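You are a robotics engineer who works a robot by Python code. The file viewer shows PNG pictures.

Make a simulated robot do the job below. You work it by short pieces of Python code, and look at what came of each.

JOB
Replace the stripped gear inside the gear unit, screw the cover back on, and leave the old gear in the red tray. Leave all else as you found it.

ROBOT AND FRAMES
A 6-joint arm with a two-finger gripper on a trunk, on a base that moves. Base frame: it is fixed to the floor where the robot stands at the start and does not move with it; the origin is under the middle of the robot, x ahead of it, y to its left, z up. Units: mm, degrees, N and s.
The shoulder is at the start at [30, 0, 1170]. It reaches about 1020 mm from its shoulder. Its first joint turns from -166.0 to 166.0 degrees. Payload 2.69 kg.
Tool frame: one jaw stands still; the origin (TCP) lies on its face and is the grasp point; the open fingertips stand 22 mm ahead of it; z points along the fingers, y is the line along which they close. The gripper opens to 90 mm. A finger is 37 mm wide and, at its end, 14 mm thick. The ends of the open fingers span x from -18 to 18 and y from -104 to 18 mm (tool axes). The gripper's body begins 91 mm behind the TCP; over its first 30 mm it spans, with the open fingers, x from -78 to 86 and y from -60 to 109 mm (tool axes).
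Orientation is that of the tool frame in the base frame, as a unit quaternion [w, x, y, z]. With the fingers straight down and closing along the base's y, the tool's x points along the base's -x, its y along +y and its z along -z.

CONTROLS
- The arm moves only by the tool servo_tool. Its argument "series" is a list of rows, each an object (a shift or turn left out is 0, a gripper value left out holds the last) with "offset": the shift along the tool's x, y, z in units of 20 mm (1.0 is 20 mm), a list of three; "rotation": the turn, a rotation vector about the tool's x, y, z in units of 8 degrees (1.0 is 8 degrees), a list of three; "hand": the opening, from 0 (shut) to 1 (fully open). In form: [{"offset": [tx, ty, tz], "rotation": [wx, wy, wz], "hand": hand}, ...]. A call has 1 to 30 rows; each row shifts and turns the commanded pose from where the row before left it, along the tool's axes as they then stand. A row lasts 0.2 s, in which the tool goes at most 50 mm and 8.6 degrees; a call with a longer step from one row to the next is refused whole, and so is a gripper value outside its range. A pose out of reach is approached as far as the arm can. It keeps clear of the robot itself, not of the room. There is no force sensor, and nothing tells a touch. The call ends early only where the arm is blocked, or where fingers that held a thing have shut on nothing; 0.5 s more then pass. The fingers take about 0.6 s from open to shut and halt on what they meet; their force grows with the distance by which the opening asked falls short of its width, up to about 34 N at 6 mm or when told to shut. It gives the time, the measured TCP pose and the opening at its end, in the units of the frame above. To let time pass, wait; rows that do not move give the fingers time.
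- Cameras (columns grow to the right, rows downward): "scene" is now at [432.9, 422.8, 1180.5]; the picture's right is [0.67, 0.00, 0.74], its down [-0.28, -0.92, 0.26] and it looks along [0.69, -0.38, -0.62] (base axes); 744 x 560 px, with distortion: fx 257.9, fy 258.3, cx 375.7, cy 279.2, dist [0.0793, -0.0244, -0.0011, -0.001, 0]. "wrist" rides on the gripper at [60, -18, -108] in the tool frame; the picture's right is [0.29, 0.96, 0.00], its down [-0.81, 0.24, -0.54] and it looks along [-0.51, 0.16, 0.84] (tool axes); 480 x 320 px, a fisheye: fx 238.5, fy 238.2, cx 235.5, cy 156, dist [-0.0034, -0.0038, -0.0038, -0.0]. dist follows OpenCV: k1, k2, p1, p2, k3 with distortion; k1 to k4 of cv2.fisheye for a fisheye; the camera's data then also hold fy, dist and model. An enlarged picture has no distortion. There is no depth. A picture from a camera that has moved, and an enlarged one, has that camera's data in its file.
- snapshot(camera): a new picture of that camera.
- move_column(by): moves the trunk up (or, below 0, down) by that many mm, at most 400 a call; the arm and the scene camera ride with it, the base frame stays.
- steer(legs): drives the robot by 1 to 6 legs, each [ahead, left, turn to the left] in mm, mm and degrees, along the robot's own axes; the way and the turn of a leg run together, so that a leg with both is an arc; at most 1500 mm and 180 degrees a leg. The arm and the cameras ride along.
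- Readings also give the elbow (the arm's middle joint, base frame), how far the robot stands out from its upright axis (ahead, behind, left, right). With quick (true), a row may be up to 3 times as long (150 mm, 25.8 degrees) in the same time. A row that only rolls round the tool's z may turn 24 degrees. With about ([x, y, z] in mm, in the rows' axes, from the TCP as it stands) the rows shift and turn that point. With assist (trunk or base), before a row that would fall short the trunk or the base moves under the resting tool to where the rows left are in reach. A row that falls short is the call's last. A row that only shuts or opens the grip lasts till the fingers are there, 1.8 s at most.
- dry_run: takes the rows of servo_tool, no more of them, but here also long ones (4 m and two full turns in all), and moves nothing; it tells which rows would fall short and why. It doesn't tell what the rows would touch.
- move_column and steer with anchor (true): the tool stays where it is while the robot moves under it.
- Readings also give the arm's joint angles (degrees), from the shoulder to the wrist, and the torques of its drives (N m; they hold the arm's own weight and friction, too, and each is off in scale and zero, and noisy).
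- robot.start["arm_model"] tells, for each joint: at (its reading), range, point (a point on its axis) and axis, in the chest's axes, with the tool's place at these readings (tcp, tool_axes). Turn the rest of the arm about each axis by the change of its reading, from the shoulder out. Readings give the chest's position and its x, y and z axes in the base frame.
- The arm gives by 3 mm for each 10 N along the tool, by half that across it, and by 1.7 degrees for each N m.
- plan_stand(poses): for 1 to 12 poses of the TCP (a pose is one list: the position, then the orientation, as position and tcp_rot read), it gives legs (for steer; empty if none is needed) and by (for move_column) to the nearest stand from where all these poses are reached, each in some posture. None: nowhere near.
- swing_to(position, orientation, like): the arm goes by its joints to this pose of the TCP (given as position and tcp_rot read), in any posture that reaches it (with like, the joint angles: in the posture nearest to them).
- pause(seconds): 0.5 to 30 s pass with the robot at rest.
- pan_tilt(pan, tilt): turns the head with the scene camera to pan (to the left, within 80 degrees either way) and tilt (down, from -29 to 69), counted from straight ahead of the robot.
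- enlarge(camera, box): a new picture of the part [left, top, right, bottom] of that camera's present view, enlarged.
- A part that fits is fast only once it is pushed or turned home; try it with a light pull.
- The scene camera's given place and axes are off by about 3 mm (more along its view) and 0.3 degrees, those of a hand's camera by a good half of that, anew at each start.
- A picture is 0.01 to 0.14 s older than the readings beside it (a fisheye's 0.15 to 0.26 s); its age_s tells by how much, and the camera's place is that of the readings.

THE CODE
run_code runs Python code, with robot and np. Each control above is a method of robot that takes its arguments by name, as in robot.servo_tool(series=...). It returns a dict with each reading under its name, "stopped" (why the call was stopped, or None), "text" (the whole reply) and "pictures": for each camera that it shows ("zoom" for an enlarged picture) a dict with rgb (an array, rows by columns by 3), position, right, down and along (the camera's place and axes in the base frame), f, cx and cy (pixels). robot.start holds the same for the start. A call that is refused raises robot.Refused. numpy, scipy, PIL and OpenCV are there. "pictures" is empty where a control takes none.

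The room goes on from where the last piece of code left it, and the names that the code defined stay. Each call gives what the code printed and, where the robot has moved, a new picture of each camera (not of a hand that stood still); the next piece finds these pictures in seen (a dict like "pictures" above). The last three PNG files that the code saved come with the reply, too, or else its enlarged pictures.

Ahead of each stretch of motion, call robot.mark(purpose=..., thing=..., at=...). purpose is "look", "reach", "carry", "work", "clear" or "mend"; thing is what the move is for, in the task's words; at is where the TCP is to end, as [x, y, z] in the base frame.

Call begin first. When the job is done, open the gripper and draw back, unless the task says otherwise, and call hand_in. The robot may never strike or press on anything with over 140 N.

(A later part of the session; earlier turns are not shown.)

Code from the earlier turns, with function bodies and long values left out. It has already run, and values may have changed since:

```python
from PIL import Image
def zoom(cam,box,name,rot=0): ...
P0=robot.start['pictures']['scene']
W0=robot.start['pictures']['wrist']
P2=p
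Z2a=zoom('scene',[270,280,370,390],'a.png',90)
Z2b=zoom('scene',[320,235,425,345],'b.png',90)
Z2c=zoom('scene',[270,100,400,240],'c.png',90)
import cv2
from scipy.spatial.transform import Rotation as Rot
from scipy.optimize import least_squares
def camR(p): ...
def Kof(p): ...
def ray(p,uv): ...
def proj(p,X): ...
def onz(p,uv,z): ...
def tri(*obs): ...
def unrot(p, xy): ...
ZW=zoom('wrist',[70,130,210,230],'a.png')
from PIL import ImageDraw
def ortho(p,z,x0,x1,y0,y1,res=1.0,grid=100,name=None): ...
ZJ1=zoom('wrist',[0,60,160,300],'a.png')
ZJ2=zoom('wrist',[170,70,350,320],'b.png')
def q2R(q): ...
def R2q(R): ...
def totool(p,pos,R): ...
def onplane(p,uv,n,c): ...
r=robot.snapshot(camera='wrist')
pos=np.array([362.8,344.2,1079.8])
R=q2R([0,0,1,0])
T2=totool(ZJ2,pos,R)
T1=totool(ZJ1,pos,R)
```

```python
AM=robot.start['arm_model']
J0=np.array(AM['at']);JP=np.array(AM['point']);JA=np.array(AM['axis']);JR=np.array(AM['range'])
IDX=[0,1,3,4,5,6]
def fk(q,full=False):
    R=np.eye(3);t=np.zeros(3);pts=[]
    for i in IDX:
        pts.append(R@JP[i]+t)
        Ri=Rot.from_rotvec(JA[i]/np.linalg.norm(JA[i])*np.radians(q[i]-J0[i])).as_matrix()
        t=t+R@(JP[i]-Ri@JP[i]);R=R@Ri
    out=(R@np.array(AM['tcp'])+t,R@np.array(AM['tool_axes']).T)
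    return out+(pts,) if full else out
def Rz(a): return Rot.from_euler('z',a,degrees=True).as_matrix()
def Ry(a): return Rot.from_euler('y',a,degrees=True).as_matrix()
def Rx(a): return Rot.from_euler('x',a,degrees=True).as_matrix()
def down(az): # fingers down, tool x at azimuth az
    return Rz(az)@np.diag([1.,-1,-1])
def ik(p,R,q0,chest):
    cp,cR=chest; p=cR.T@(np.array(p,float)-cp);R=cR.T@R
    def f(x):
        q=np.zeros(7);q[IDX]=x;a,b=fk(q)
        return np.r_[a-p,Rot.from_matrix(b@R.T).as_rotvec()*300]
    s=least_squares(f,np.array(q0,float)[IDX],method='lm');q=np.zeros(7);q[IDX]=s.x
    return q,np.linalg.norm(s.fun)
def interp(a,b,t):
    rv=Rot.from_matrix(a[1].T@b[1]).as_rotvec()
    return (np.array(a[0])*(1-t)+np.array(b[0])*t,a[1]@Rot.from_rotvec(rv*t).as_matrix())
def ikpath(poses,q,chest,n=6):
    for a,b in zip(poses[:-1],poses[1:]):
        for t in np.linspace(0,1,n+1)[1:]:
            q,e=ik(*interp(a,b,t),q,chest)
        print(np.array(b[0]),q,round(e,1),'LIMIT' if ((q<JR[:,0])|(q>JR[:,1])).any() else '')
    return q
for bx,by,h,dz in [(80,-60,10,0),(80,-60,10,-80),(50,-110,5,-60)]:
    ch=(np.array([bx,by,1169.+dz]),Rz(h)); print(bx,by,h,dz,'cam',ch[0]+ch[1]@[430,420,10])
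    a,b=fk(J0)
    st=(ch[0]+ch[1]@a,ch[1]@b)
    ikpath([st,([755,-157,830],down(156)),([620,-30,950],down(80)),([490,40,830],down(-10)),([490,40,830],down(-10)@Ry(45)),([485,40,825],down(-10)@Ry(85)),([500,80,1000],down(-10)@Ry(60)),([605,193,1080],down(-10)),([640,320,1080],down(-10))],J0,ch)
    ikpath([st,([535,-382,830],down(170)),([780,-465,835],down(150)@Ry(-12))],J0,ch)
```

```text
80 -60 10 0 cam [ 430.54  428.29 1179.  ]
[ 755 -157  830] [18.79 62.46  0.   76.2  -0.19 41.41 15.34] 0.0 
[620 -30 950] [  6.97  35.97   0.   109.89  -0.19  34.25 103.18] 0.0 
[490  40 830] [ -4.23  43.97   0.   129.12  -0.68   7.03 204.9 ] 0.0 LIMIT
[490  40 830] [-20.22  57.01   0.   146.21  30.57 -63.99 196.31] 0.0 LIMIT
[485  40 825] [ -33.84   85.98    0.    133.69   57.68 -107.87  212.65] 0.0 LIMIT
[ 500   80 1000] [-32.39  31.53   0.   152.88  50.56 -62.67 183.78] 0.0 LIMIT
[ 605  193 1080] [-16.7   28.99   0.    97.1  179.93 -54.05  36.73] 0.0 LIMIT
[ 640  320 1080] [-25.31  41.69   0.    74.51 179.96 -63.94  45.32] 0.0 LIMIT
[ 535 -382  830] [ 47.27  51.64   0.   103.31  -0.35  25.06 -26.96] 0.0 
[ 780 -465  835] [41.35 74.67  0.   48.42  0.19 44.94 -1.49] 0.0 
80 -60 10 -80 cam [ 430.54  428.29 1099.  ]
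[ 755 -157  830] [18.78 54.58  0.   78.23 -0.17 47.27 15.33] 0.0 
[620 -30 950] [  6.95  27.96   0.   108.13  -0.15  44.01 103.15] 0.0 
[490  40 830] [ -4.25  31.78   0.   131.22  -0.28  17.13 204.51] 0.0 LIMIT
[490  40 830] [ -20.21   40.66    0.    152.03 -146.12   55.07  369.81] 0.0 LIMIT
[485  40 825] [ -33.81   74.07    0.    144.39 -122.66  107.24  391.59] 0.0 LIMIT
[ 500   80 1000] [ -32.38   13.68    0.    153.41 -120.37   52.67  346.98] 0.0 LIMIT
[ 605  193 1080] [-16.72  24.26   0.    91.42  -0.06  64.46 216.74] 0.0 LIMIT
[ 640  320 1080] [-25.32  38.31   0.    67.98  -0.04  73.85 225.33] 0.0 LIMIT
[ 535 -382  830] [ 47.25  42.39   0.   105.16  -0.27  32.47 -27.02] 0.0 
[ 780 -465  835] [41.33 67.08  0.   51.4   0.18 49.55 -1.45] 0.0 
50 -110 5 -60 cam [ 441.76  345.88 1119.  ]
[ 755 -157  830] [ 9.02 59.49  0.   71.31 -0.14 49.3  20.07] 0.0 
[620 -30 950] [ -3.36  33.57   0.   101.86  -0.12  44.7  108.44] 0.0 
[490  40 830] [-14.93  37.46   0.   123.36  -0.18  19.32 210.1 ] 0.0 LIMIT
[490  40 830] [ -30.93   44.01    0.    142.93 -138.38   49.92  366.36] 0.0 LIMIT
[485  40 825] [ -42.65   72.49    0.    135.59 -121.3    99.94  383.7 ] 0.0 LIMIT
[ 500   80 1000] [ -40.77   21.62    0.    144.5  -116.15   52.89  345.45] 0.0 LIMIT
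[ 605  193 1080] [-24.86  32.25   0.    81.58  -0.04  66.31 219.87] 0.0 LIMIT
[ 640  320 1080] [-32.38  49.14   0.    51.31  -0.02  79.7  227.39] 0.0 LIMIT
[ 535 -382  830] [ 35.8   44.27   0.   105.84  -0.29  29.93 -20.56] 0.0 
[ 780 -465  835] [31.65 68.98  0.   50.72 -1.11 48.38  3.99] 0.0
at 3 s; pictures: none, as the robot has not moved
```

```python
CMD=[np.array([362.7,344.1,1080.0]),down(180)]
HAND=[1.0]; LAST=[robot.start]
def meas(r=None):
    r=r or LAST[0]; return np.array(r['position'],float),q2R(r['tcp_rot'])
def chest(r=None):
    r=r or LAST[0]; return np.array(r['chest position']),np.array(r['chest axes']).T
def path(wps,v=40,w=8.0,blend=0.3,start=None,ramp=2.0,nmin=1):
    P=[tuple(start or CMD)]+[(np.array(a,float),b) for a,b in wps]
    n=len(P)-1
    vs=np.broadcast_to(v,n); ws=np.broadcast_to(w,n)
    T=[max(np.linalg.norm(b[0]-a[0])/vv,np.degrees(Rot.from_matrix(a[1].T@b[1]).magnitude())/ww,1e-3) for a,b,vv,ww in zip(P[:-1],P[1:],vs,ws)]
    C=np.r_[0,np.cumsum(T)]
    def lin(s):
        i=min(max(np.searchsorted(C,s)-1,0),n-1); return interp(P[i],P[i+1],(s-C[i])/T[i])
    def at(s):
        for i in range(1,n):
            b=blend*min(T[i-1],T[i])
            if abs(s-C[i])<b:
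                u=(s-C[i]+b)/(2*b)
                return interp(interp(lin(C[i]-b),P[i],u),interp(P[i],lin(C[i]+b),u),u)
        return lin(s)
    N=max(int(np.ceil(C[-1])),nmin)
    while True:
        k=np.arange(N)+0.5; sp=np.minimum(1,np.minimum(k,N-k)/ramp+0.15) if ramp else np.ones(N)
        if sp.sum()>=C[-1]: break
        N+=1
    return [at(s) for s in np.cumsum(sp)/sp.sum()*C[-1]]
def mkrows(poses,hand=None,about=None,start=None):
    p,R=start or CMD; a=np.zeros(3) if about is None else np.array(about,float); rows=[]
    for i,(p2,R2) in enumerate(poses):
        row={'offset':[float(x) for x in R.T@((p2+R2@a)-(p+R@a))/20],'rotation':[float(x) for x in np.degrees(Rot.from_matrix(R.T@R2).as_rotvec())/8]}
        if hand is not None:
            h=hand if np.isscalar(hand) else hand.get(i,hand.get(i-len(poses)))
            if h is not None: row['hand']=float(h)
        rows.append(row); p,R=p2,R2
    return rows
def report(r):
    LAST[0]=r; p,R=meas(r)
    print('t',r['time_s'],'stopped',r['stopped'],'pos',p,'dpos',p-CMD[0],'drot',np.degrees(Rot.from_matrix(R@CMD[1].T).as_rotvec()),'gap',r['finger_gap'])
    print('  q',r['joint angles'],'tau',r['joint torques'],'chest',r['chest position'])
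    if r['stopped']: print(r['text'])
def run(poses,hand=None,about=None,**kw):
    rows=mkrows(poses,hand,about)
    if about is not None: kw['about']=[float(x) for x in about]
    for i in range(0,len(rows),30):
        r=robot.servo_tool(series=rows[i:i+30],**kw)
        CMD[:]=poses[min(i+30,len(rows))-1]
        report(r)
        if r['stopped']: raise RuntimeError('stopped')
    return r
def dry(poses,about=None,**kw):
    if len(poses)>30: poses=[poses[int(round(i))] for i in np.linspace(0,len(poses)-1,30)]
    if about is not None: kw['about']=[float(x) for x in about]
    r=robot.dry_run(series=mkrows(poses,None,about),**kw); print(r['text']); return r
def grip(mm): return run([tuple(CMD)],hand=mm/90)
ch=chest()
q=ikpath([tuple(CMD),([500,100,1060],down(250)),([750,-155,960],down(336)),([755,-157,830],down(336)),([640,-40,930],down(262)),([520,73,830],down(188.5))],J0,ch)
for tl in (80,85,90): print(ik([500,70,825],down(188.5)@Ry(-tl),[-8,70,0,120,0,-100,0],ch))
pp=path([([450,190,1075],down(205)),([740,-150,970],down(336))],v=45)
print(len(pp)); dry(pp+[(np.array([755,-157,830.]),down(336))])
```

```text
[ 500  100 1060] [-12.    21.61   0.   112.88  -0.    45.51 -58.  ] 0.0 
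[ 750 -155  960] [  12.14   63.17    0.     51.35   -0.     65.48 -168.14] 0.0 
[ 755 -157  830] [  12.21   75.75    0.     45.96   -0.     58.29 -168.21] 0.0 
[640 -40 930] [  3.75  47.65   0.    89.1   -0.    43.25 -85.75] 0.0 
[520  73 830] [ -8.46  48.85   0.   111.29  -0.    19.86  -0.04] 0.0 
(array([  -8.42,   79.46,    0.  ,  132.51,   -0.09, -111.98,   -0.06]), np.float64(2.781419523304867e-13))
(array([  -8.42,   82.65,    0.  ,  130.02,   -0.1 , -117.67,   -0.06]), np.float64(3.356130369325907e-13))
(array([  -8.42,   85.63,    0.  ,  127.21,   -0.11, -122.84,   -0.06]), np.float64(5.532468165773913e-13))
22
every row is in reach
at 3 s; pictures: scene, wrist
```

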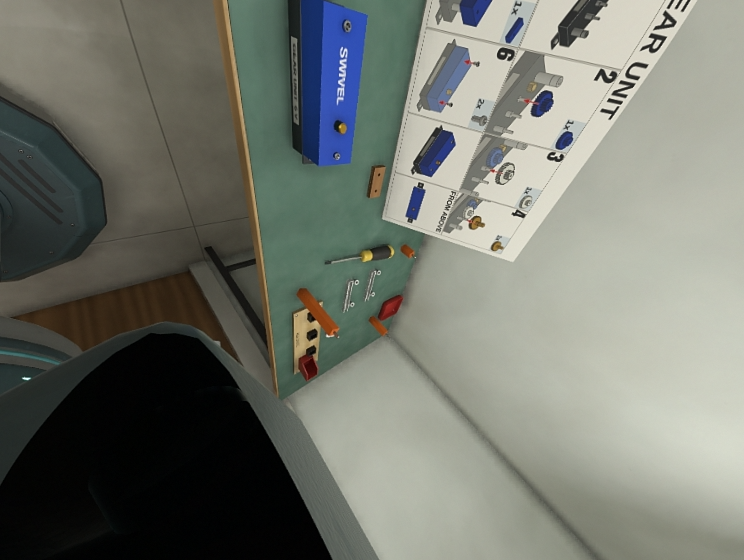

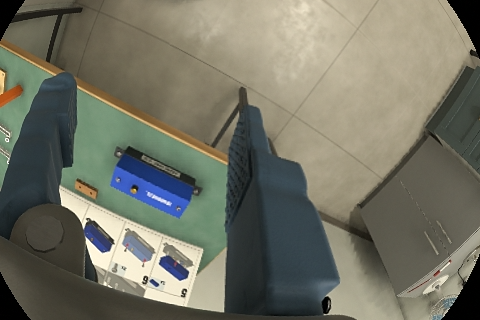

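```python
a=onz(P0,(374,184),800);b=onz(P0,(349,378),800);print(a,b)
u=(a-b)/np.linalg.norm(a-b);print(u,np.degrees(np.arctan2(u[1],u[0])))
print('top right',onplane(P0,(487,416),u,u@b),onplane(P2,(513,262),u,u@b))
def vert(p,uv,xy):
    d=ray(p,uv);o=p['position'];t=((np.array(xy)-o[:2])@d[:2])/(d[:2]@d[:2]);return o+d*t
print('tall',vert(Z2a,unrot(Z2a,(296,279)),(500,-114)))
print('mid',vert(Z2a,unrot(Z2a,(303,11)),(708,-483)))
print('short',vert(Z2b,unrot(Z2b,(116,150)),(841,-192)))
print('edge',onz(P0,[(221,72),(210,300),(196,550)],800))
ZS0=zoom('scene',[318,222,402,286],'a.png')
```

```text
[849.39 397.16 800.  ] [757.68 -45.66 800.  ]
[0.2  0.98 0.  ] 78.2994391782083
top right [ 909.44  -77.09 1079.85] [ 920.7   -79.42 1077.95]
tall [ 503.84 -113.29  957.5 ]
mid [ 711.04 -481.95  910.31]
short [ 842.26 -191.05  858.5 ]
edge [[ 593.36  520.1   800.  ]
 [ 520.63  258.61  800.  ]
 [ 417.27 -158.91  800.  ]]
at 3 s; pictures: a.png
```

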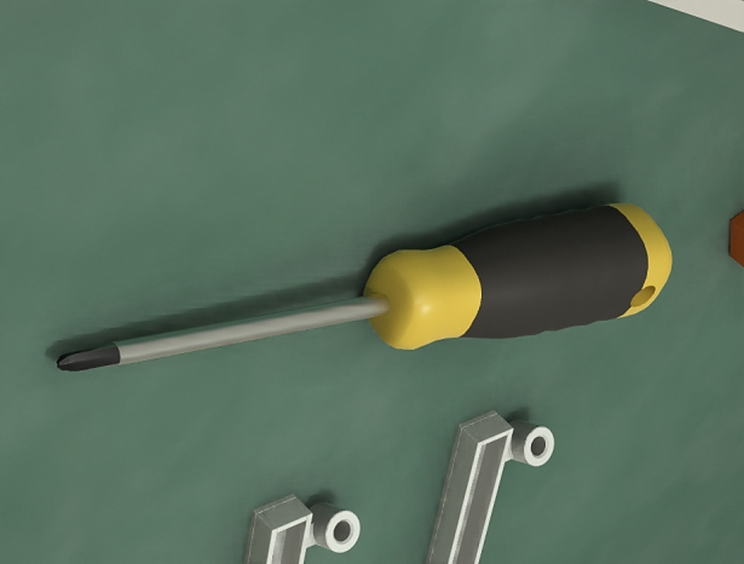

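```python
robot.mark(purpose="reach",thing="screwdriver",at=[738,-158,825])
pp=path([([450,190,1075],down(205)),([735,-158,930],down(336))],v=45)
run(pp,hand={5:60/90})
ZS1=zoom('scene',[330,215,470,330],'a.png',90)
ZW1=zoom('wrist',[110,0,330,220],'b.png')
```

```text
t 7.6 stopped None pos [ 735.5 -160.4  929.9] dpos [ 0.5 -2.4 -0.1] drot [ 0.14  0.09 -0.01] gap 59.9
  q [12.8, 61.9, 0.0, 58.3, 0.0, 59.6, -168.7] tau [1.39, -32.64, -0.78, -11.01, 0.15, 0.01, -0.33] chest [5.2, -1.3, 1170.3]
at 8 s; pictures: scene, wrist, a.png, b.png
```

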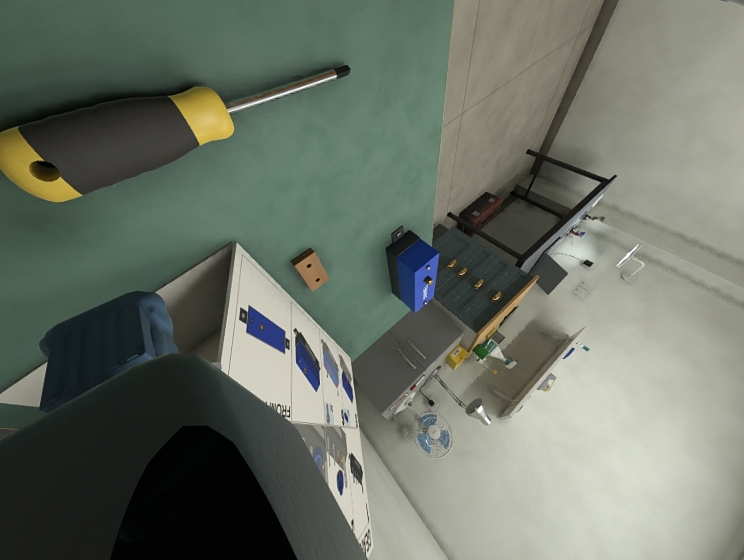

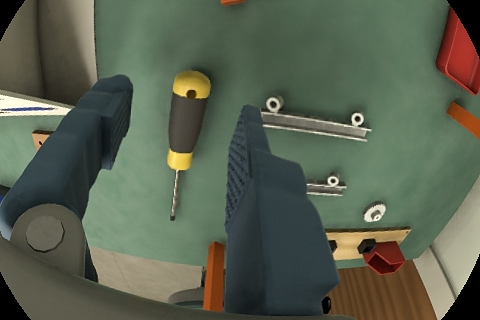

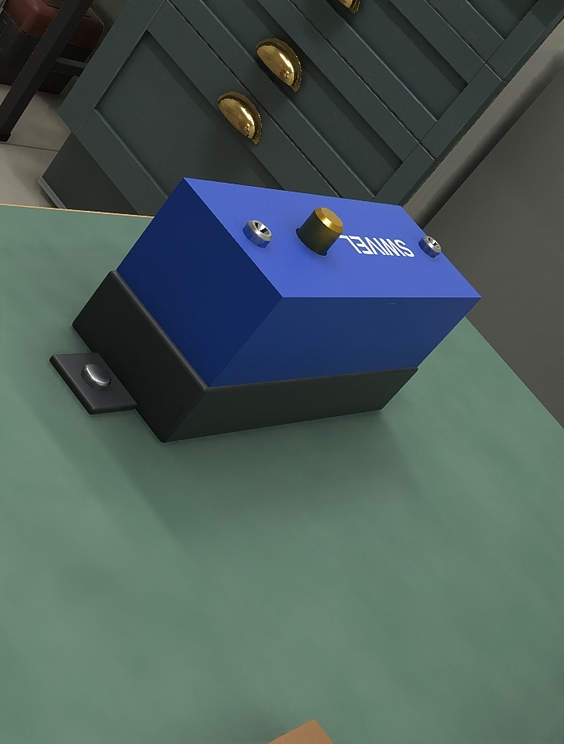

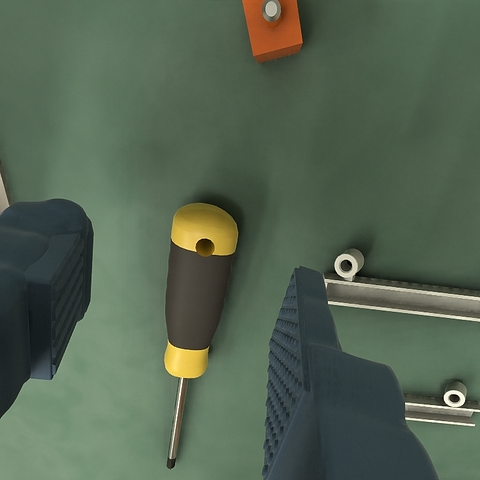

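```python
pos,R=meas()
for c in seen:
    print(c,{k:v for k,v in seen[c].items() if k!='rgb'})
    print('  tool',{k:v for k,v in totool(seen[c],pos,R).items() if k in('position','right','down','along')})
print({k:v for k,v in totool(P2,np.array([362.8,344.2,1079.8]),down(180)).items() if k in('position','right','down','along')})
print(LAST[0]['text'])
```

```text
scene {'position': array([ 678.5, -171.6, 1035.7]), 'right': array([-0.7 ,  0.31,  0.65]), 'down': array([0.71, 0.36, 0.6 ]), 'along': array([-0.04,  0.88, -0.47]), 'f': 257.9, 'cx': 375.7, 'cy': 279.2, 'fy': 258.3, 'dist': array([ 0.08, -0.02, -0.  , -0.  ,  0.  ]), 'model': 'radial', 'age_s': 0.084}
  tool {'position': array([ -47.76,   33.26, -105.74]), 'right': array([-0.77, -0.  , -0.64]), 'down': array([ 0.51, -0.62, -0.6 ]), 'along': array([-0.4 , -0.79,  0.47])}
wrist {'position': array([ 798.3, -169. , 1040.5]), 'right': array([-0.13, -0.99, -0.  ]), 'down': array([-0.84,  0.11,  0.54]), 'along': array([-0.53,  0.07, -0.84]), 'f': 238.5, 'cx': 235.5, 'cy': 156.0, 'fy': 238.2, 'dist': array([-0., -0., -0., -0.]), 'model': 'fisheye', 'age_s': 0.228}
  tool {'position': array([  60.6 ,  -17.87, -110.72]), 'right': array([ 0.29,  0.96, -0.  ]), 'down': array([-0.81,  0.24, -0.54]), 'along': array([-0.51,  0.16,  0.84])}
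{'position': array([ -49.8,   34.8, -104.9]), 'right': array([-0.77,  0.  , -0.64]), 'down': array([ 0.51, -0.61, -0.61]), 'along': array([-0.4 , -0.79,  0.47])}
time_s: 7.6
position: [735.5, -160.4, 929.9]
tcp_rot: [-0.001, 0.978, -0.208, -0.001]
finger_gap: 59.9
joint angles: [12.8, 61.9, 0.0, 58.3, 0.0, 59.6, -168.7]
joint torques: [1.39, -32.64, -0.78, -11.01, 0.15, 0.01, -0.33]
elbow: [396.8, -82.5, 1325.4]
joints allow a turn about the tool's z of: [340.0, 0.0]
trunk travel left (down, up): [-239.0, 301.0]
robot x, y, heading: [2.2, 4.9, -0.2]
stands out: [824.0, 270.0, 270.0, 270.0]
chest position: [5.2, -1.3, 1170.3]
chest axes: [[1.0, 0.0, -0.0042], [0.0, 1.0, 0.0009], [0.0042, -0.0009, 1.0]]
head pan, tilt: [-40.1, 52.0]
at 8 s; pictures: none, as the robot has not moved
```

```python
LOG=[]
def logpose():
    LOG.append((meas(),LAST[0]['head pan, tilt'],{c:{k:v for k,v in robot.snapshot(camera=c)['pictures'][c].items() if k!='rgb'} for c in('scene','wrist')}))
logpose()
def snap(c): return robot.snapshot(camera=c)['pictures'][c]
def zat(c,X,half,name=None,up=1):
    p=snap(c);u,v=proj(p,X);H,W=p['rgb'].shape[:2]
    hx=half*(744/564 if c=='scene' else 1)
    box=[max(0,u-hx),max(0,v-half),min(W,u+hx),min(H,v+half)]
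    z=robot.enlarge(camera=c,box=[float(b) for b in box])['pictures']['zoom']
    z['tcp']=meas();z['cmd']=tuple(CMD);z['cam']=c;z['head']=LAST[0]['head pan, tilt']
    if name:
        im=Image.fromarray(z['rgb']); 
        if up!=1: im=im.resize((im.width*up,im.height*up),Image.LANCZOS)
        im.save(name)
    return z
S3=snap('scene');W3=snap('wrist')
ZSt=zoom('scene',[215,30,365,140],'a.png')
ZWt=zoom('wrist',[140,150,215,225],'b.png')
ZWg=zoom('wrist',[345,183,405,243],'c.png')
```

```text
at 8 s; pictures: a.png, b.png, c.png
```

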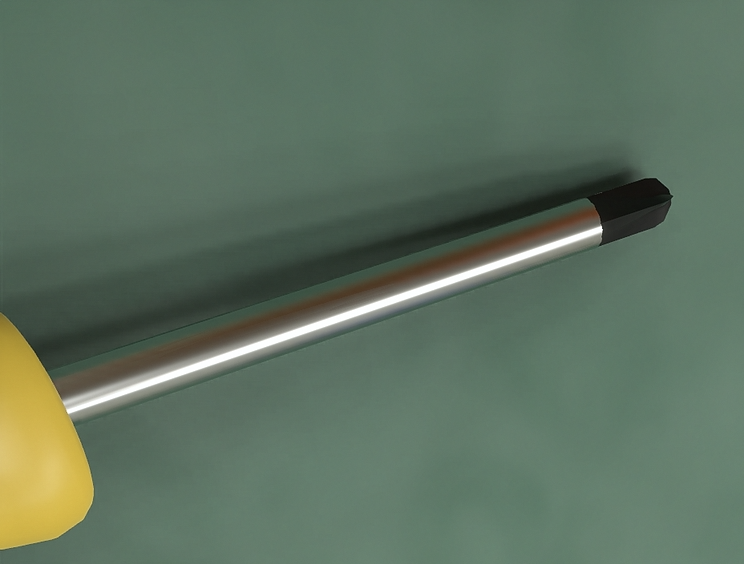

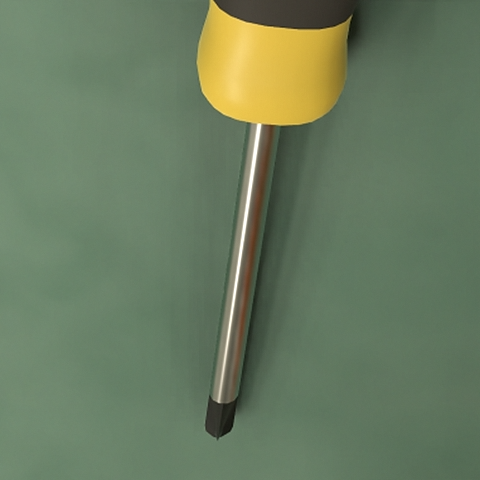

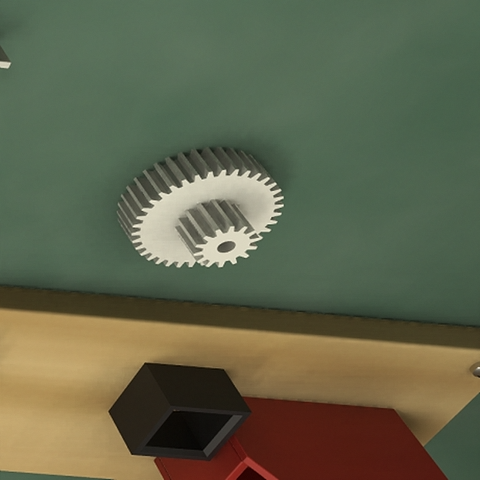

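```python
print('tip',tri((ZSt,(673,195)),(ZWt,(217,440)),(ZS0,(57,364))), tri((ZSt,(673,195)),(ZWt,(217,440))))
print('black',tri((ZSt,(595,221)),(ZWt,(222,400)),(ZS0,(118,354))))
print('hole',tri((S3,(45,171)),(ZW1,(205,247)),(ZS0,(643,296))))
U=lambda xy:unrot(ZS1,xy)
for n,a,b,c in [('brass',(260,259),(111,335),(329,217)),('screwR',(209,229),(222,360),(259,228)),('cornerFarR',(181,245),(249,309),(283,297)),('cornerNearR',(205,187),(261,438),(185,179)),('lugcorner',(206,131),(253,502),(53,355))]:
    print(n,tri((ZW,a),(Z2c,unrot(Z2c,b)),(ZS1,U(c))))
print('screwL',tri((ZW,(393,304)),(ZS1,U((433,242)))))
print('cornerFarL',tri((ZW,(395,330)),(ZS1,U((481,298)))))
print('cornerNearL',tri((ZW,(427,278)),(ZS1,U((401,206)))))
print('holeR',tri((ZW,(63,257)),(Z2c,unrot(Z2c,(359,203))),(S3,(309.5,265.5))))
print('holeL',tri((ZW,(108,273)),(Z2c,unrot(Z2c,(294,190))),(S3,(318,279))))
print('gear',onz(ZWg,(226,247),818))
for uv in [(168,285),(229,291),(166,358),(208,362),(207,204)]: print(uv,onz(ZW1,uv,818))
print('edge',onz(S3,[(453,20),(444,110),(435,200)],801))
```

```text
tip (array([566.63, -50.11, 824.57]), array([1.32, 1.67, 2.91])) (array([565.84, -51.2 , 825.52]), array([0.26, 0.26]))
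black (array([581.96, -56.22, 826.79]), array([1.68, 1.85, 3.48]))
hole (array([ 744.25, -124.52,  849.76]), array([1.09, 1.06, 2.04]))
brass (array([601.66, 233.49, 896.87]), array([3.45, 3.94, 1.07]))
screwR (array([593.05, 199.95, 889.8 ]), array([3.21, 3.72, 1.02]))
cornerFarR (array([615.36, 181.75, 885.92]), array([3.42, 3.52, 0.62]))
cornerNearR (array([565.36, 195.3 , 885.77]), array([3.06, 3.2 , 0.66]))
lugcorner (array([572.46, 168.33, 822.11]), array([3.94, 3.81, 0.75]))
screwL (array([622.87, 314.35, 891.04]), array([0.42, 0.42]))
cornerFarL (array([651.47, 319.45, 886.78]), array([0.2, 0.2]))
cornerNearL (array([600.25, 332.08, 886.23]), array([1.93, 1.93]))
holeR (array([709.83,  69.89, 830.09]), array([3.77, 4.06, 0.96]))
holeL (array([717.64, 100.86, 829.67]), array([3.72, 4.12, 1.25]))
gear [ 511.8  -362.33  818.  ]
(168, 285) [714.33 -90.35 818.  ]
(229, 291) [ 705.94 -125.75  818.  ]
(166, 358) [663.83 -74.59 818.  ]
(208, 362) [ 657.16 -101.7   818.  ]
(207, 204) [ 756.73 -123.87  818.  ]
edge [[427.13   1.31 801.  ]
 [447.96  79.98 801.  ]
 [485.05 219.75 801.  ]]
at 8 s; pictures: none, as the robot has not moved
```

```python
np.set_printoptions(precision=4)
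A=(np.array([362.8,344.2,1079.8]),down(180));B=meas()
for a,b in [(P2,S3),(ZW,W3)]:
    Ra,Rb=camR(a),camR(b)
    dR=Rb@Ra.T
    print('rel rot',np.degrees(Rot.from_matrix(dR).as_rotvec()),'tool',np.degrees(Rot.from_matrix(B[1]@A[1].T).as_rotvec()))
    print('tcp in cam',Ra.T@(A[0]-a['position']),Rb.T@(B[0]-b['position']))
    print('implied tcp B',b['position']+dR@(A[0]-a['position']),B[0])
    print(A[1].T@Ra,'\n',B[1].T@Rb)
print(LAST[0]['tcp_rot'])
np.set_printoptions(precision=2)
```

```text
rel rot [  0.3362   0.1183 155.9515] tool [  0.1595  -0.1595 155.9864]
tcp in cam [-105.5879  -16.9188   57.0967] [-104.5342  -18.9463   57.2863]
implied tcp B [ 737.693  -160.1744  930.5299] [ 735.5 -160.4  929.9]
[[-0.7666  0.5058 -0.3956]
 [ 0.0015 -0.6146 -0.7888]
 [-0.6421 -0.6053  0.4704]] 
 [[-0.7657  0.5071 -0.3958]
 [-0.0014 -0.6167 -0.7872]
 [-0.6432 -0.6022  0.4729]]
rel rot [  0.4035   0.1848 156.0897] tool [  0.1595  -0.1595 155.9864]
tcp in cam [  0.7771  -6.3653 125.8933] [ -0.5577  -6.0167 127.3328]
implied tcp B [ 736.391  -161.8593  930.9257] [ 735.5 -160.4  929.9]
[[ 0.2868 -0.8101 -0.5114]
 [ 0.958   0.2439  0.151 ]
 [ 0.0024 -0.5332  0.846 ]] 
 [[ 0.2885 -0.8085 -0.5129]
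 [ 0.9575  0.2427  0.156 ]
 [-0.0016 -0.5361  0.8442]]
[-0.001, 0.978, -0.208, -0.001]
at 8 s; pictures: none, as the robot has not moved
```

```python
robot.mark(purpose="look",thing="screwdriver",at=[735,-158,930])
r=robot.pan_tilt(pan=-22,tilt=28); report(r); print(r['head pan, tilt'])
S4=snap('scene');W4=snap('wrist');logpose()
print({k:v for k,v in totool(S4,*meas()).items() if k in('position','right','down','along')})
```

```text
t 8.8 stopped None pos [ 735.1 -160.   930.1] dpos [ 0.1 -2.   0.1] drot [ 0.11 -0.02 -0.01] gap 59.9
  q [12.7, 61.7, 0.0, 58.6, 0.0, 59.4, -168.6] tau [1.33, -31.43, -0.94, -11.4, 0.13, 0.01, -0.35] chest [5.2, -1.3, 1170.2]
[-22.1, 28.1]
{'position': array([-33.7 ,  68.27, -78.92]), 'right': array([-0.93, -0.  , -0.38]), 'down': array([ 0.18, -0.88, -0.43]), 'along': array([-0.33, -0.47,  0.82])}
at 9 s; pictures: scene, wrist
```

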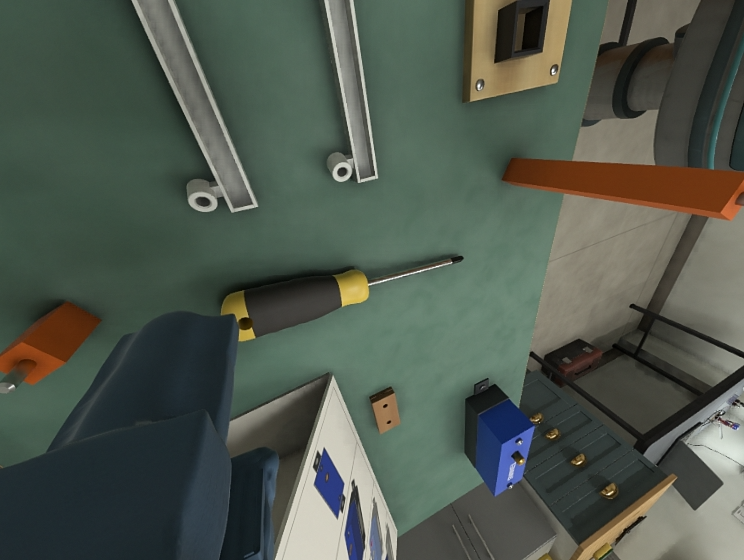

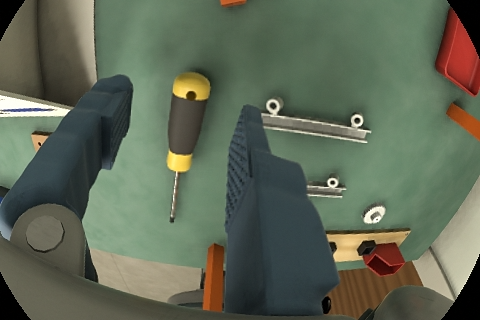

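```python
print(W3['position'],W4['position'],np.degrees(Rot.from_matrix(camR(W4)@camR(W3).T).as_rotvec()))
g=lambda p:cv2.cvtColor(p['rgb'][60:230,150:220],cv2.COLOR_RGB2GRAY).astype(np.float32)
print(cv2.phaseCorrelate(g(W3),g(W4)),W3['age_s'],W4['age_s'])
Z4s=zoom('scene',[210,190,480,395],'a.png')
Z4w=zoom('wrist',[105,65,270,230],'b.png')
Z4u=zoom('scene',[360,365,545,505],'c.png')
Image.open('b.png').resize((960,960),Image.LANCZOS).save('b.png')
```

```text
[ 798.3 -169.  1040.5] [ 797.8 -168.6 1040.7] [-0.06 -0.06 -0.1 ]
((-0.22782340446337912, 1.730376709282723), 0.9822250508967741) 0.228 0.247
at 9 s; pictures: a.png, c.png, b.png
```

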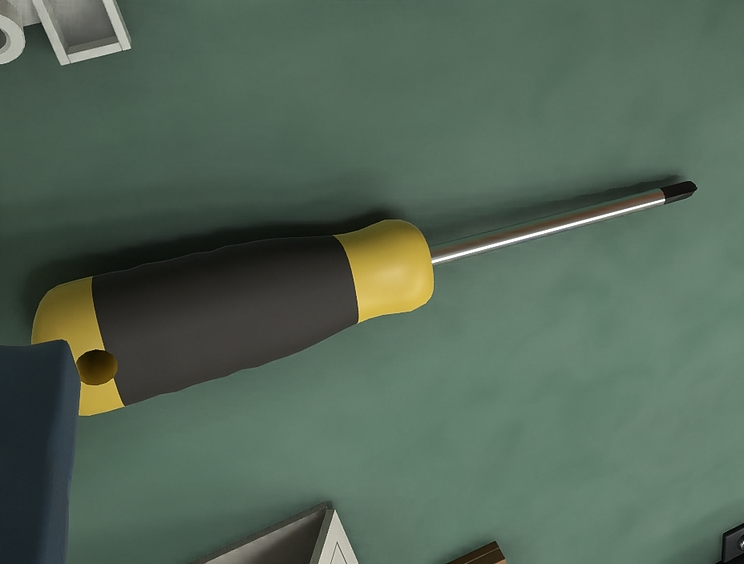

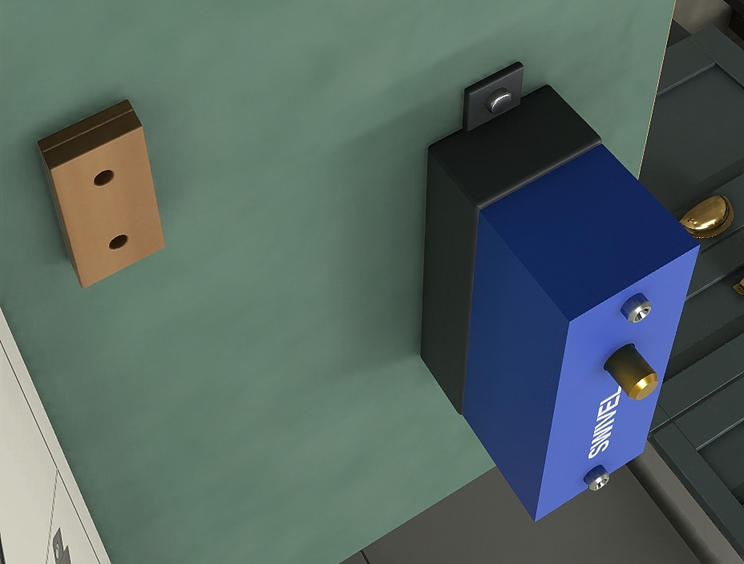

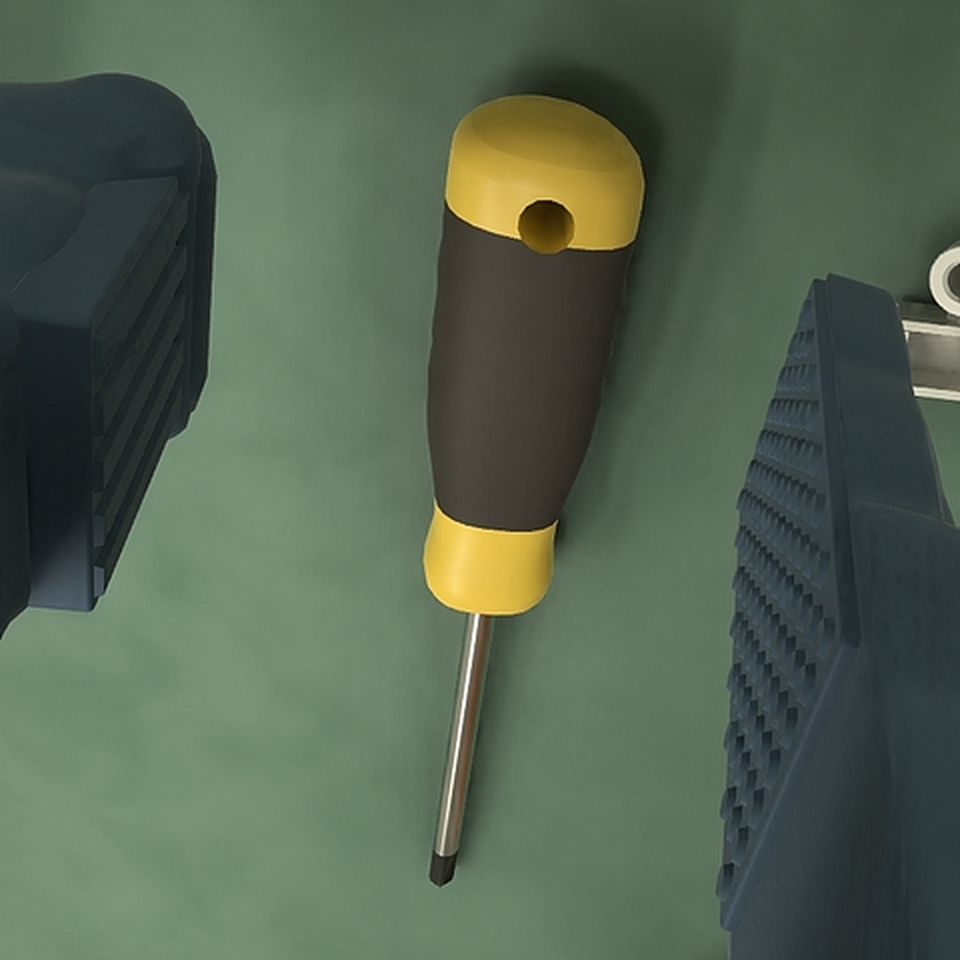

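```python
pos,R=meas();T=totool(Z4w,pos,R)
h=lambda *a:np.array(a)/2-0.25
def linepl(p,a,b):
    n=np.cross(ray(p,a),ray(p,b));return n/np.linalg.norm(n)
d=np.cross(linepl(T,h(92,325),h(178,178)),linepl(T,h(97,610),h(170,440)));print('pad dir',d/np.linalg.norm(d))
d=np.cross(linepl(T,h(858,640),h(826,278)),linepl(T,h(722,900),h(740,510)));print('fixed dir',d/np.linalg.norm(d))
for w in (12,14,16,18):
    print(w,onplane(T,h(92,325),[1,0,0],w),onplane(T,h(178,178),[1,0,0],w),onplane(T,h(97,610),[1,0,0],-w),onplane(T,h(170,440),[1,0,0],-w))
print('tip',tri((Z4s,(698,187)),(Z4w,h(440,887))),tri((Z4s,(698,187)),(Z4w,h(440,887)),(ZS0,(57,364))))
print('black',tri((Z4s,(662,196)),(Z4w,h(445,853))))
print('hole',tri((Z4s,(97,367)),(Z4w,h(546,226))))
print('yellow/black front',tri((Z4s,(345,279)),(Z4w,h(497,511)),(ZS0,(459,291))))
print('yellow/black rear',tri((Z4s,(109,341)),(Z4w,h(540,224)),(ZS0,(614,261))))
for a,b in [((428,385),(600,400)),((445,204),(636,243)),((425,565),(553,578)),((436,503),(558,519))]:
    A_,B_=onz(Z4w,h(*a),835),onz(Z4w,h(*b),835);print((A_+B_)/2,np.linalg.norm(A_-B_))
print('end',onz(Z4w,h(548,128),837))
print('post base',tri((S4,(101,321)),(W4,(220,6))))
print('rail ring',tri((S4,(203,201)),(W4,(273,105))),tri((S4,(342,171.5)),(W4,(333,183))))
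print('sheet corner',tri((Z4s,(333,507)),(P2,(383,219)),(P0,(349,378))))
```

```text
pad dir [-0.11  0.16 -0.98]
fixed dir [ 0.04 -0.01  1.  ]
12 [ 12.   -57.81 -25.02] [ 12.   -64.85   7.95] [-12.   -55.43 -29.75] [-12.   -60.9   -2.11]
14 [ 14.   -56.17 -28.54] [ 14.   -62.93   3.09] [-14.   -56.46 -27.53] [-14.   -62.08   0.87]
16 [ 16.   -54.53 -32.05] [ 16.   -61.    -1.78] [-16.   -57.5  -25.31] [-16.   -63.26   3.85]
18 [ 18.   -52.89 -35.56] [ 18.   -59.07  -6.65] [-18.   -58.53 -23.09] [-18.   -64.44   6.83]
tip (array([566.49, -50.95, 828.49]), array([0.22, 0.22])) (array([566.01, -48.64, 826.  ]), array([0.94, 2.14, 3.03]))
black (array([580.98, -57.11, 830.19]), array([0.65, 0.65]))
hole (array([ 742.61, -124.7 ,  852.72]), array([0.09, 0.09]))
yellow/black front (array([684.76, -96.66, 835.11]), array([1.68, 3.45, 4.  ]))
yellow/black rear (array([ 742.12, -119.69,  837.86]), array([1.54, 3.37, 3.56]))
[ 706.38 -106.99  835.  ] 32.76219985528932
[ 737.88 -119.76  835.  ] 33.76799783298432
[666.52 -91.62 835.  ] 26.736651199802967
[680.85 -97.05 835.  ] 24.68662280772235
end [ 754.26 -125.11  837.  ]
post base (array([ 814.26, -158.02,  818.74]), array([0.97, 0.97]))
rail ring (array([ 718.23, -193.32,  833.63]), array([0.1, 0.1])) (array([ 675.22, -208.16,  925.11]), array([22.19, 22.19]))
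sheet corner (array([734.34, -12.6 , 825.86]), array([2.49, 1.76, 1.02]))
at 9 s; pictures: none, as the robot has not moved
```

```python
def resync(rot=False):
    p,R=meas(); CMD[0]=p
    if rot: CMD[1]=R
def settle(t=0.5): report(robot.pause(seconds=t))
CMD[0]=np.array([735.2,-160.1,930.0])
robot.mark(purpose="reach",thing="screwdriver",at=[702,-125,846])
run(path([([702.2,-125.2,900],down(338)),([702.2,-125.2,872],down(338))],v=25),hand=52/90)
settle()
S5=snap('scene');W5=snap('wrist');logpose()
Z5w=zoom('wrist',[80,40,300,260],'b.png')
Image.open('b.png').resize((960,960),Image.LANCZOS).save('b.png')
```

```text
t 10.9 stopped None pos [ 700.2 -123.2  875.4] dpos [-2.   2.   3.4] drot [ 0.02  0.11 -0.15] gap 52.3
  q [10.4, 60.6, 0.0, 71.1, 0.1, 48.3, -168.3] tau [1.32, -30.57, -0.56, -10.77, 0.14, 0.09, -0.41] chest [5.0, -1.1, 1170.3]
t 11.4 stopped None pos [ 700.3 -123.2  875. ] dpos [-1.9  2.   3. ] drot [ 0.02  0.11 -0.15] gap 52.3
  q [10.4, 60.6, 0.0, 71.1, 0.1, 48.3, -168.3] tau [1.12, -31.21, -0.64, -10.19, 0.13, 0.07, -0.38] chest [5.1, -1.1, 1170.2]
at 11 s; pictures: scene, wrist, b.png
```

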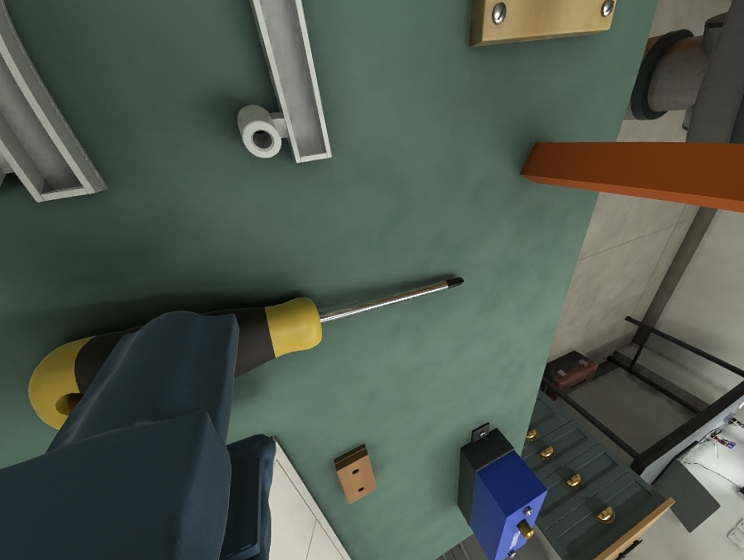

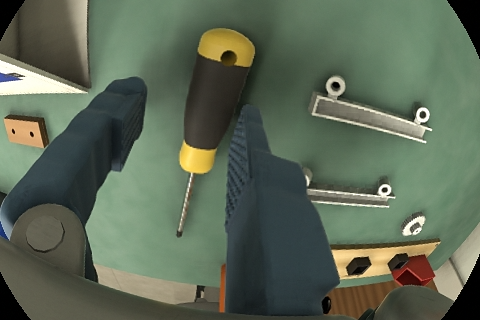

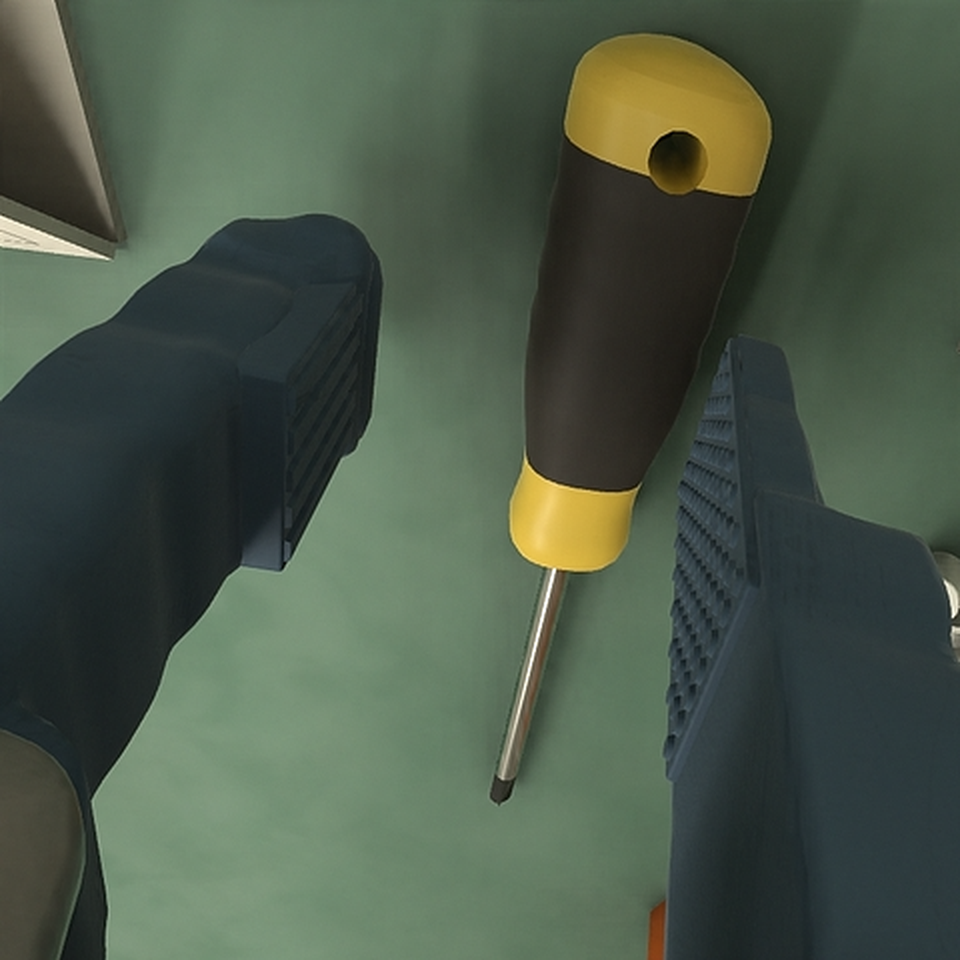

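```python
Z5s=zoom('scene',[400,230,500,306],'a.png')
pos,R=meas();T=totool(Z5w,pos,R)
print('tip',tri((S5,(464,280.5)),(Z5w,h(499,806))))
print('hole',tri((Z4s,(97,367)),(Z4w,h(546,226)),(Z5w,h(678,162))))
for a,b in [((528,320),(708,345)),((565,130),(760,190)),((510,510),(630,535))]:
    A_,B_=onz(Z5w,h(*a),838),onz(Z5w,h(*b),838);print((A_+B_)/2,np.linalg.norm(A_-B_),R.T@(B_-pos))
print('ring',tri((S5,(261.5,140)),(S4,(342,171.5))),tri((S5,(261.5,140)),(S4,(342,171.5)),(Z2b,unrot(Z2b,(243,453)))))
print('tall base',tri((S5,(520,174)),(S4,(502,179))))
print('board screw',tri((S5,(499,13)),(S4,(480,85))))
print('sheet corner',tri((S5,(274,436)),(Z4s,(333,507)),(Z5w,h(113,259))))
Z5r=zoom('scene',[0,110,140,216],'b.png')
Z5rw=zoom('wrist',[295,65,365,135],'c.png')
```

```text
tip (array([567.57, -51.73, 829.5 ]), array([0.51, 0.51]))
hole (array([ 742.53, -124.79,  852.89]), array([0.09, 0.17, 0.16]))
[ 711.48 -109.85  838.  ] 33.94992614642346 [ 7.9   0.19 36.98]
[ 740.49 -121.95  838.  ] 33.8253162618084 [37.04  0.58 36.93]
[670.05 -93.04 838.  ] 26.278401504228366 [-38.75  -3.42  37.07]
ring (array([ 640.9 , -173.2 ,  836.52]), array([0.26, 0.26])) (array([ 641.16, -172.34,  832.06]), array([0.63, 1.36, 1.71]))
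tall base (array([506.15, -96.54, 817.1 ]), array([0.22, 0.22]))
board screw (array([ 530.58, -175.99,  832.47]), array([0.15, 0.15]))
sheet corner (array([731.98, -14.17, 824.89]), array([2.4 , 0.49, 1.99]))
at 11 s; pictures: a.png, b.png, c.png
```

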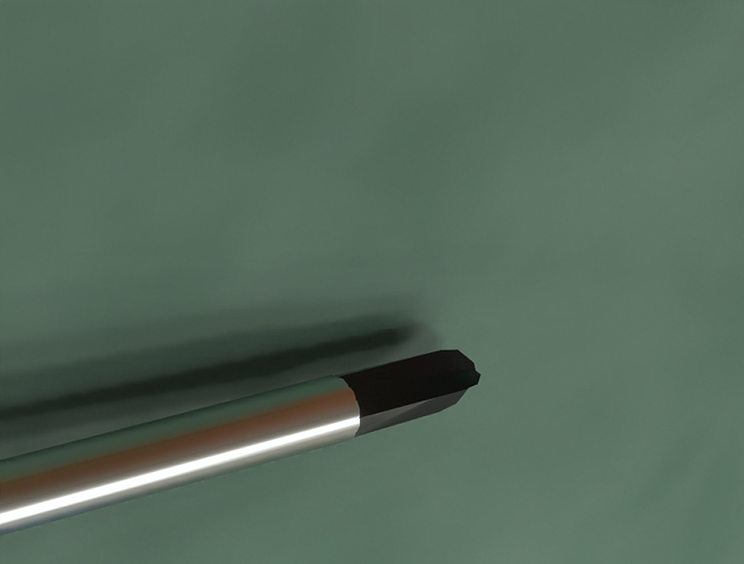

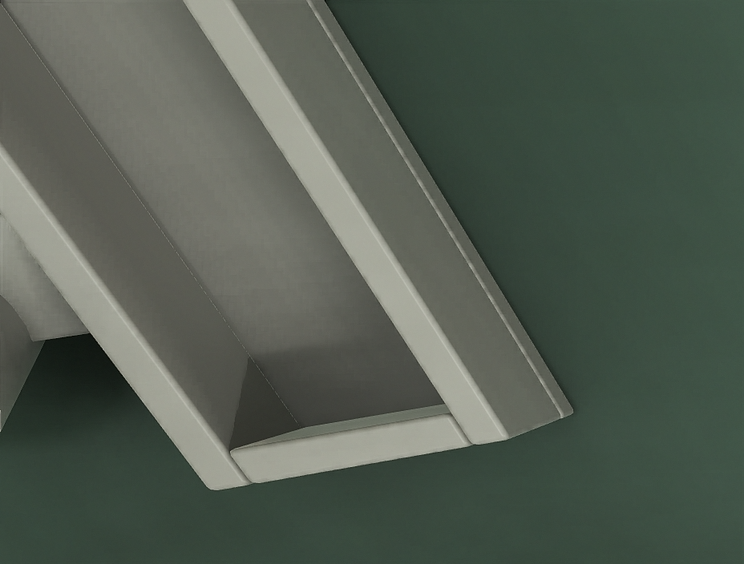

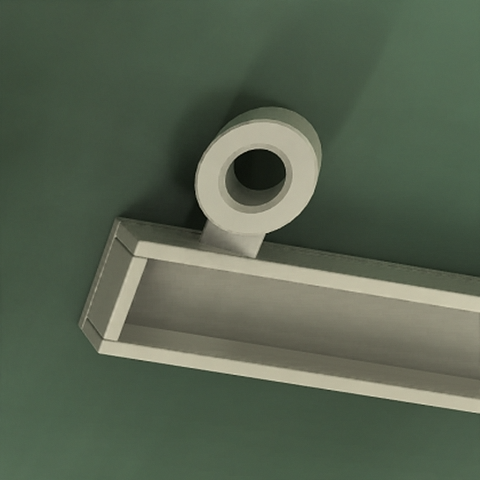

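```python
X,e=tri((Z5r,(574,413)),(Z5rw,(80,327)));print(X,e)
assert 817<X[2]<825
SD0=dict(tip=np.array([567,-51.3,829]),az=338.0)
resync()
tgt=CMD[0]+CMD[1]@[0,2.5,0];tgt[2]=X[2]+25
run(path([(tgt,CMD[1])],v=12))
r=grip(0)
GRASP0=meas()
Z6w=zoom('wrist',[80,0,340,260],'b.png')
Image.open('b.png').resize((960,960),Image.LANCZOS).save('b.png')
```

```text
[ 695.76 -177.89  823.58] [0.07 0.07]
t 12.4 stopped None pos [ 701.4 -127.2  848.5] dpos [ 2.04 -1.68 -0.08] drot [ 0.04  0.23 -0.15] gap 52.3
  q [10.7, 63.1, 0.0, 70.2, 0.1, 46.6, -168.6] tau [1.87, -32.18, -0.16, -10.4, 0.15, 0.06, -0.31] chest [5.2, -1.1, 1170.2]
t 13.2 stopped None pos [ 700.6 -126.2  849.1] dpos [ 1.24 -0.68  0.52] drot [-0.13 -0.09 -0.26] gap 31.8
  q [10.7, 62.8, 0.0, 70.9, 0.0, 45.9, -168.5] tau [1.1, -31.39, -0.87, -10.46, 0.03, 0.09, -0.32] chest [5.1, -1.1, 1170.2]
at 13 s; pictures: scene, wrist, b.png
```

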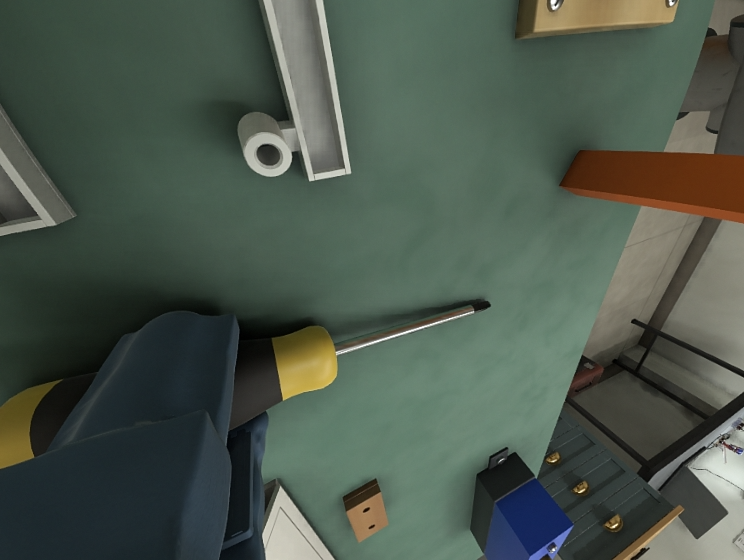

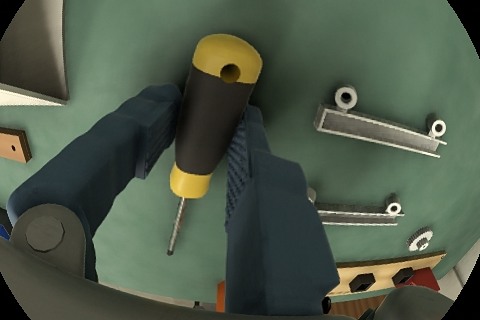

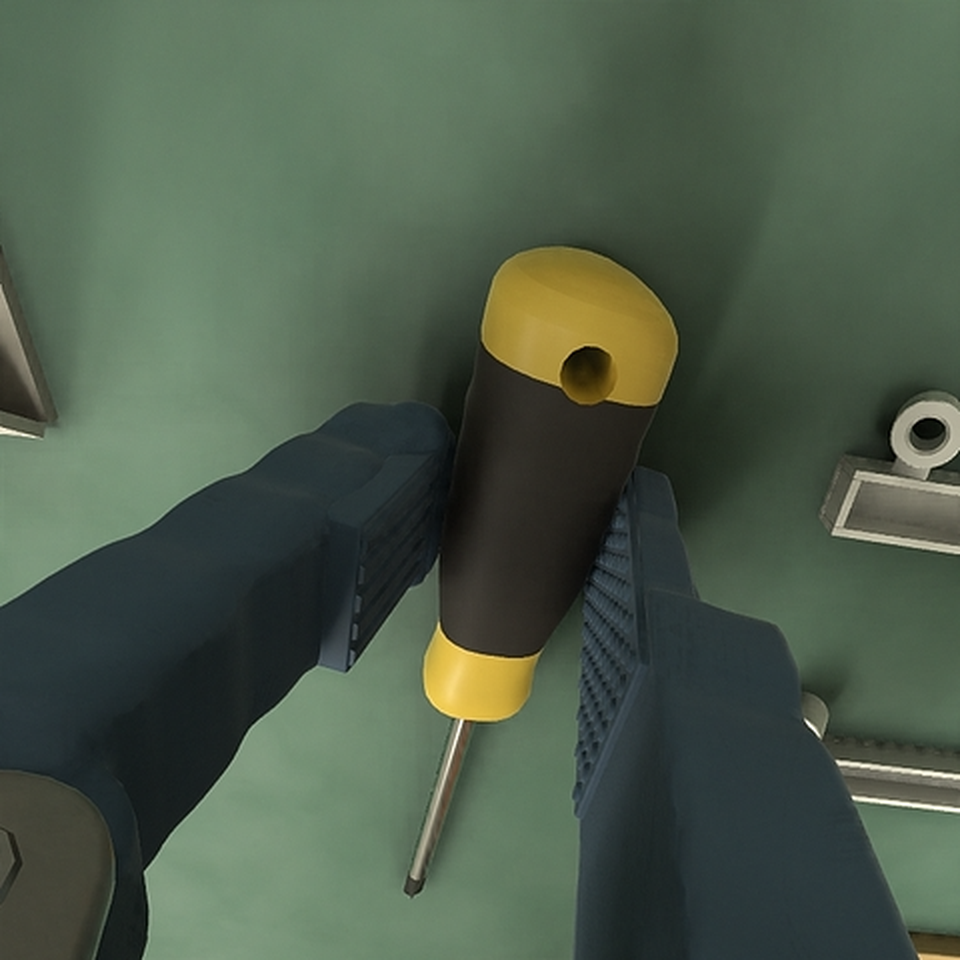

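```python
S6=snap('scene');W6=snap('wrist');logpose()
pos,R=meas()
tipT=R.T@(tri((S6,(491,303)),(Z6w,h(412,897)))[0]-pos);print('tip tool',tipT,tri((S6,(491,303)),(Z6w,h(412,897))))
E=np.r_[onz(S6,[(690,65),(600,310),(545,455)],822),onz(S4,[(590,80),(548,270),(525,385)],822),onz(P0,[(221,72),(210,300),(196,550)],822)];print(E)
ec=np.polyfit(E[:6,1],E[:6,0],1);print(ec,np.degrees(np.arctan(ec[0])))
Rp=down(189);tp=np.array([506,75,849.])
he=tp+Rp@[49,-16.5,10];print('end',he,np.polyval(ec,he[1]),'tip',tp+Rp@tipT)
pp=path([(CMD[0]+[-3,3,45],CMD[1]),([620,-20,935],down(270)),(tp+[0,0,55],Rp),(tp+[0,0,12],Rp)],v=[20,40,40,20])
print(len(pp));dry(pp)
for p_,R_ in pp[::2]: print(p_,p_+R_@tipT)
```

```text
tip tool [-156.15  -21.67   23.66] (array([564.33, -47.05, 825.04]), array([0.97, 0.97]))
[[ 425.96 -123.89  822.  ]
 [ 460.72   37.59  822.  ]
 [ 521.16  266.74  822.  ]
 [ 418.99 -135.43  822.  ]
 [ 460.79   40.99  822.  ]
 [ 513.12  252.86  822.  ]
 [ 584.09  514.47  822.  ]
 [ 515.56  268.11  822.  ]
 [ 418.18 -125.28  822.  ]]
[  0.24 453.01] 13.715740145575174
end [460.18  51.04 839.  ] 465.46366484655437 tip [663.62  78.02 825.34]
25
every row is in reach
[ 698.85 -125.    856.36] [562.18 -46.41 832.7 ]
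[ 695.14 -120.8   890.85] [560.29 -39.14 867.19]
[678.96 -99.16 903.02] [568.26  13.09 879.36]
[661.42 -75.61 912.53] [585.03  62.29 888.87]
[643.89 -52.07 922.05] [607.44 101.31 898.38]
[625.59 -29.41 928.91] [631.78 128.11 905.25]
[605.6   -8.76 929.86] [653.96 141.29 906.2 ]
[584.    10.   925.21] [670.97 141.49 901.55]
[562.02  28.32 919.23] [681.18 131.54 895.57]
[540.04  46.64 913.26] [682.59 113.97 889.59]
[518.06  64.95 907.28] [673.47  91.42 883.62]
[506.    75.   886.38] [663.62  78.02 862.72]
[506.  75. 861.] [663.62  78.02 837.34]
at 13 s; pictures: scene, wrist
```

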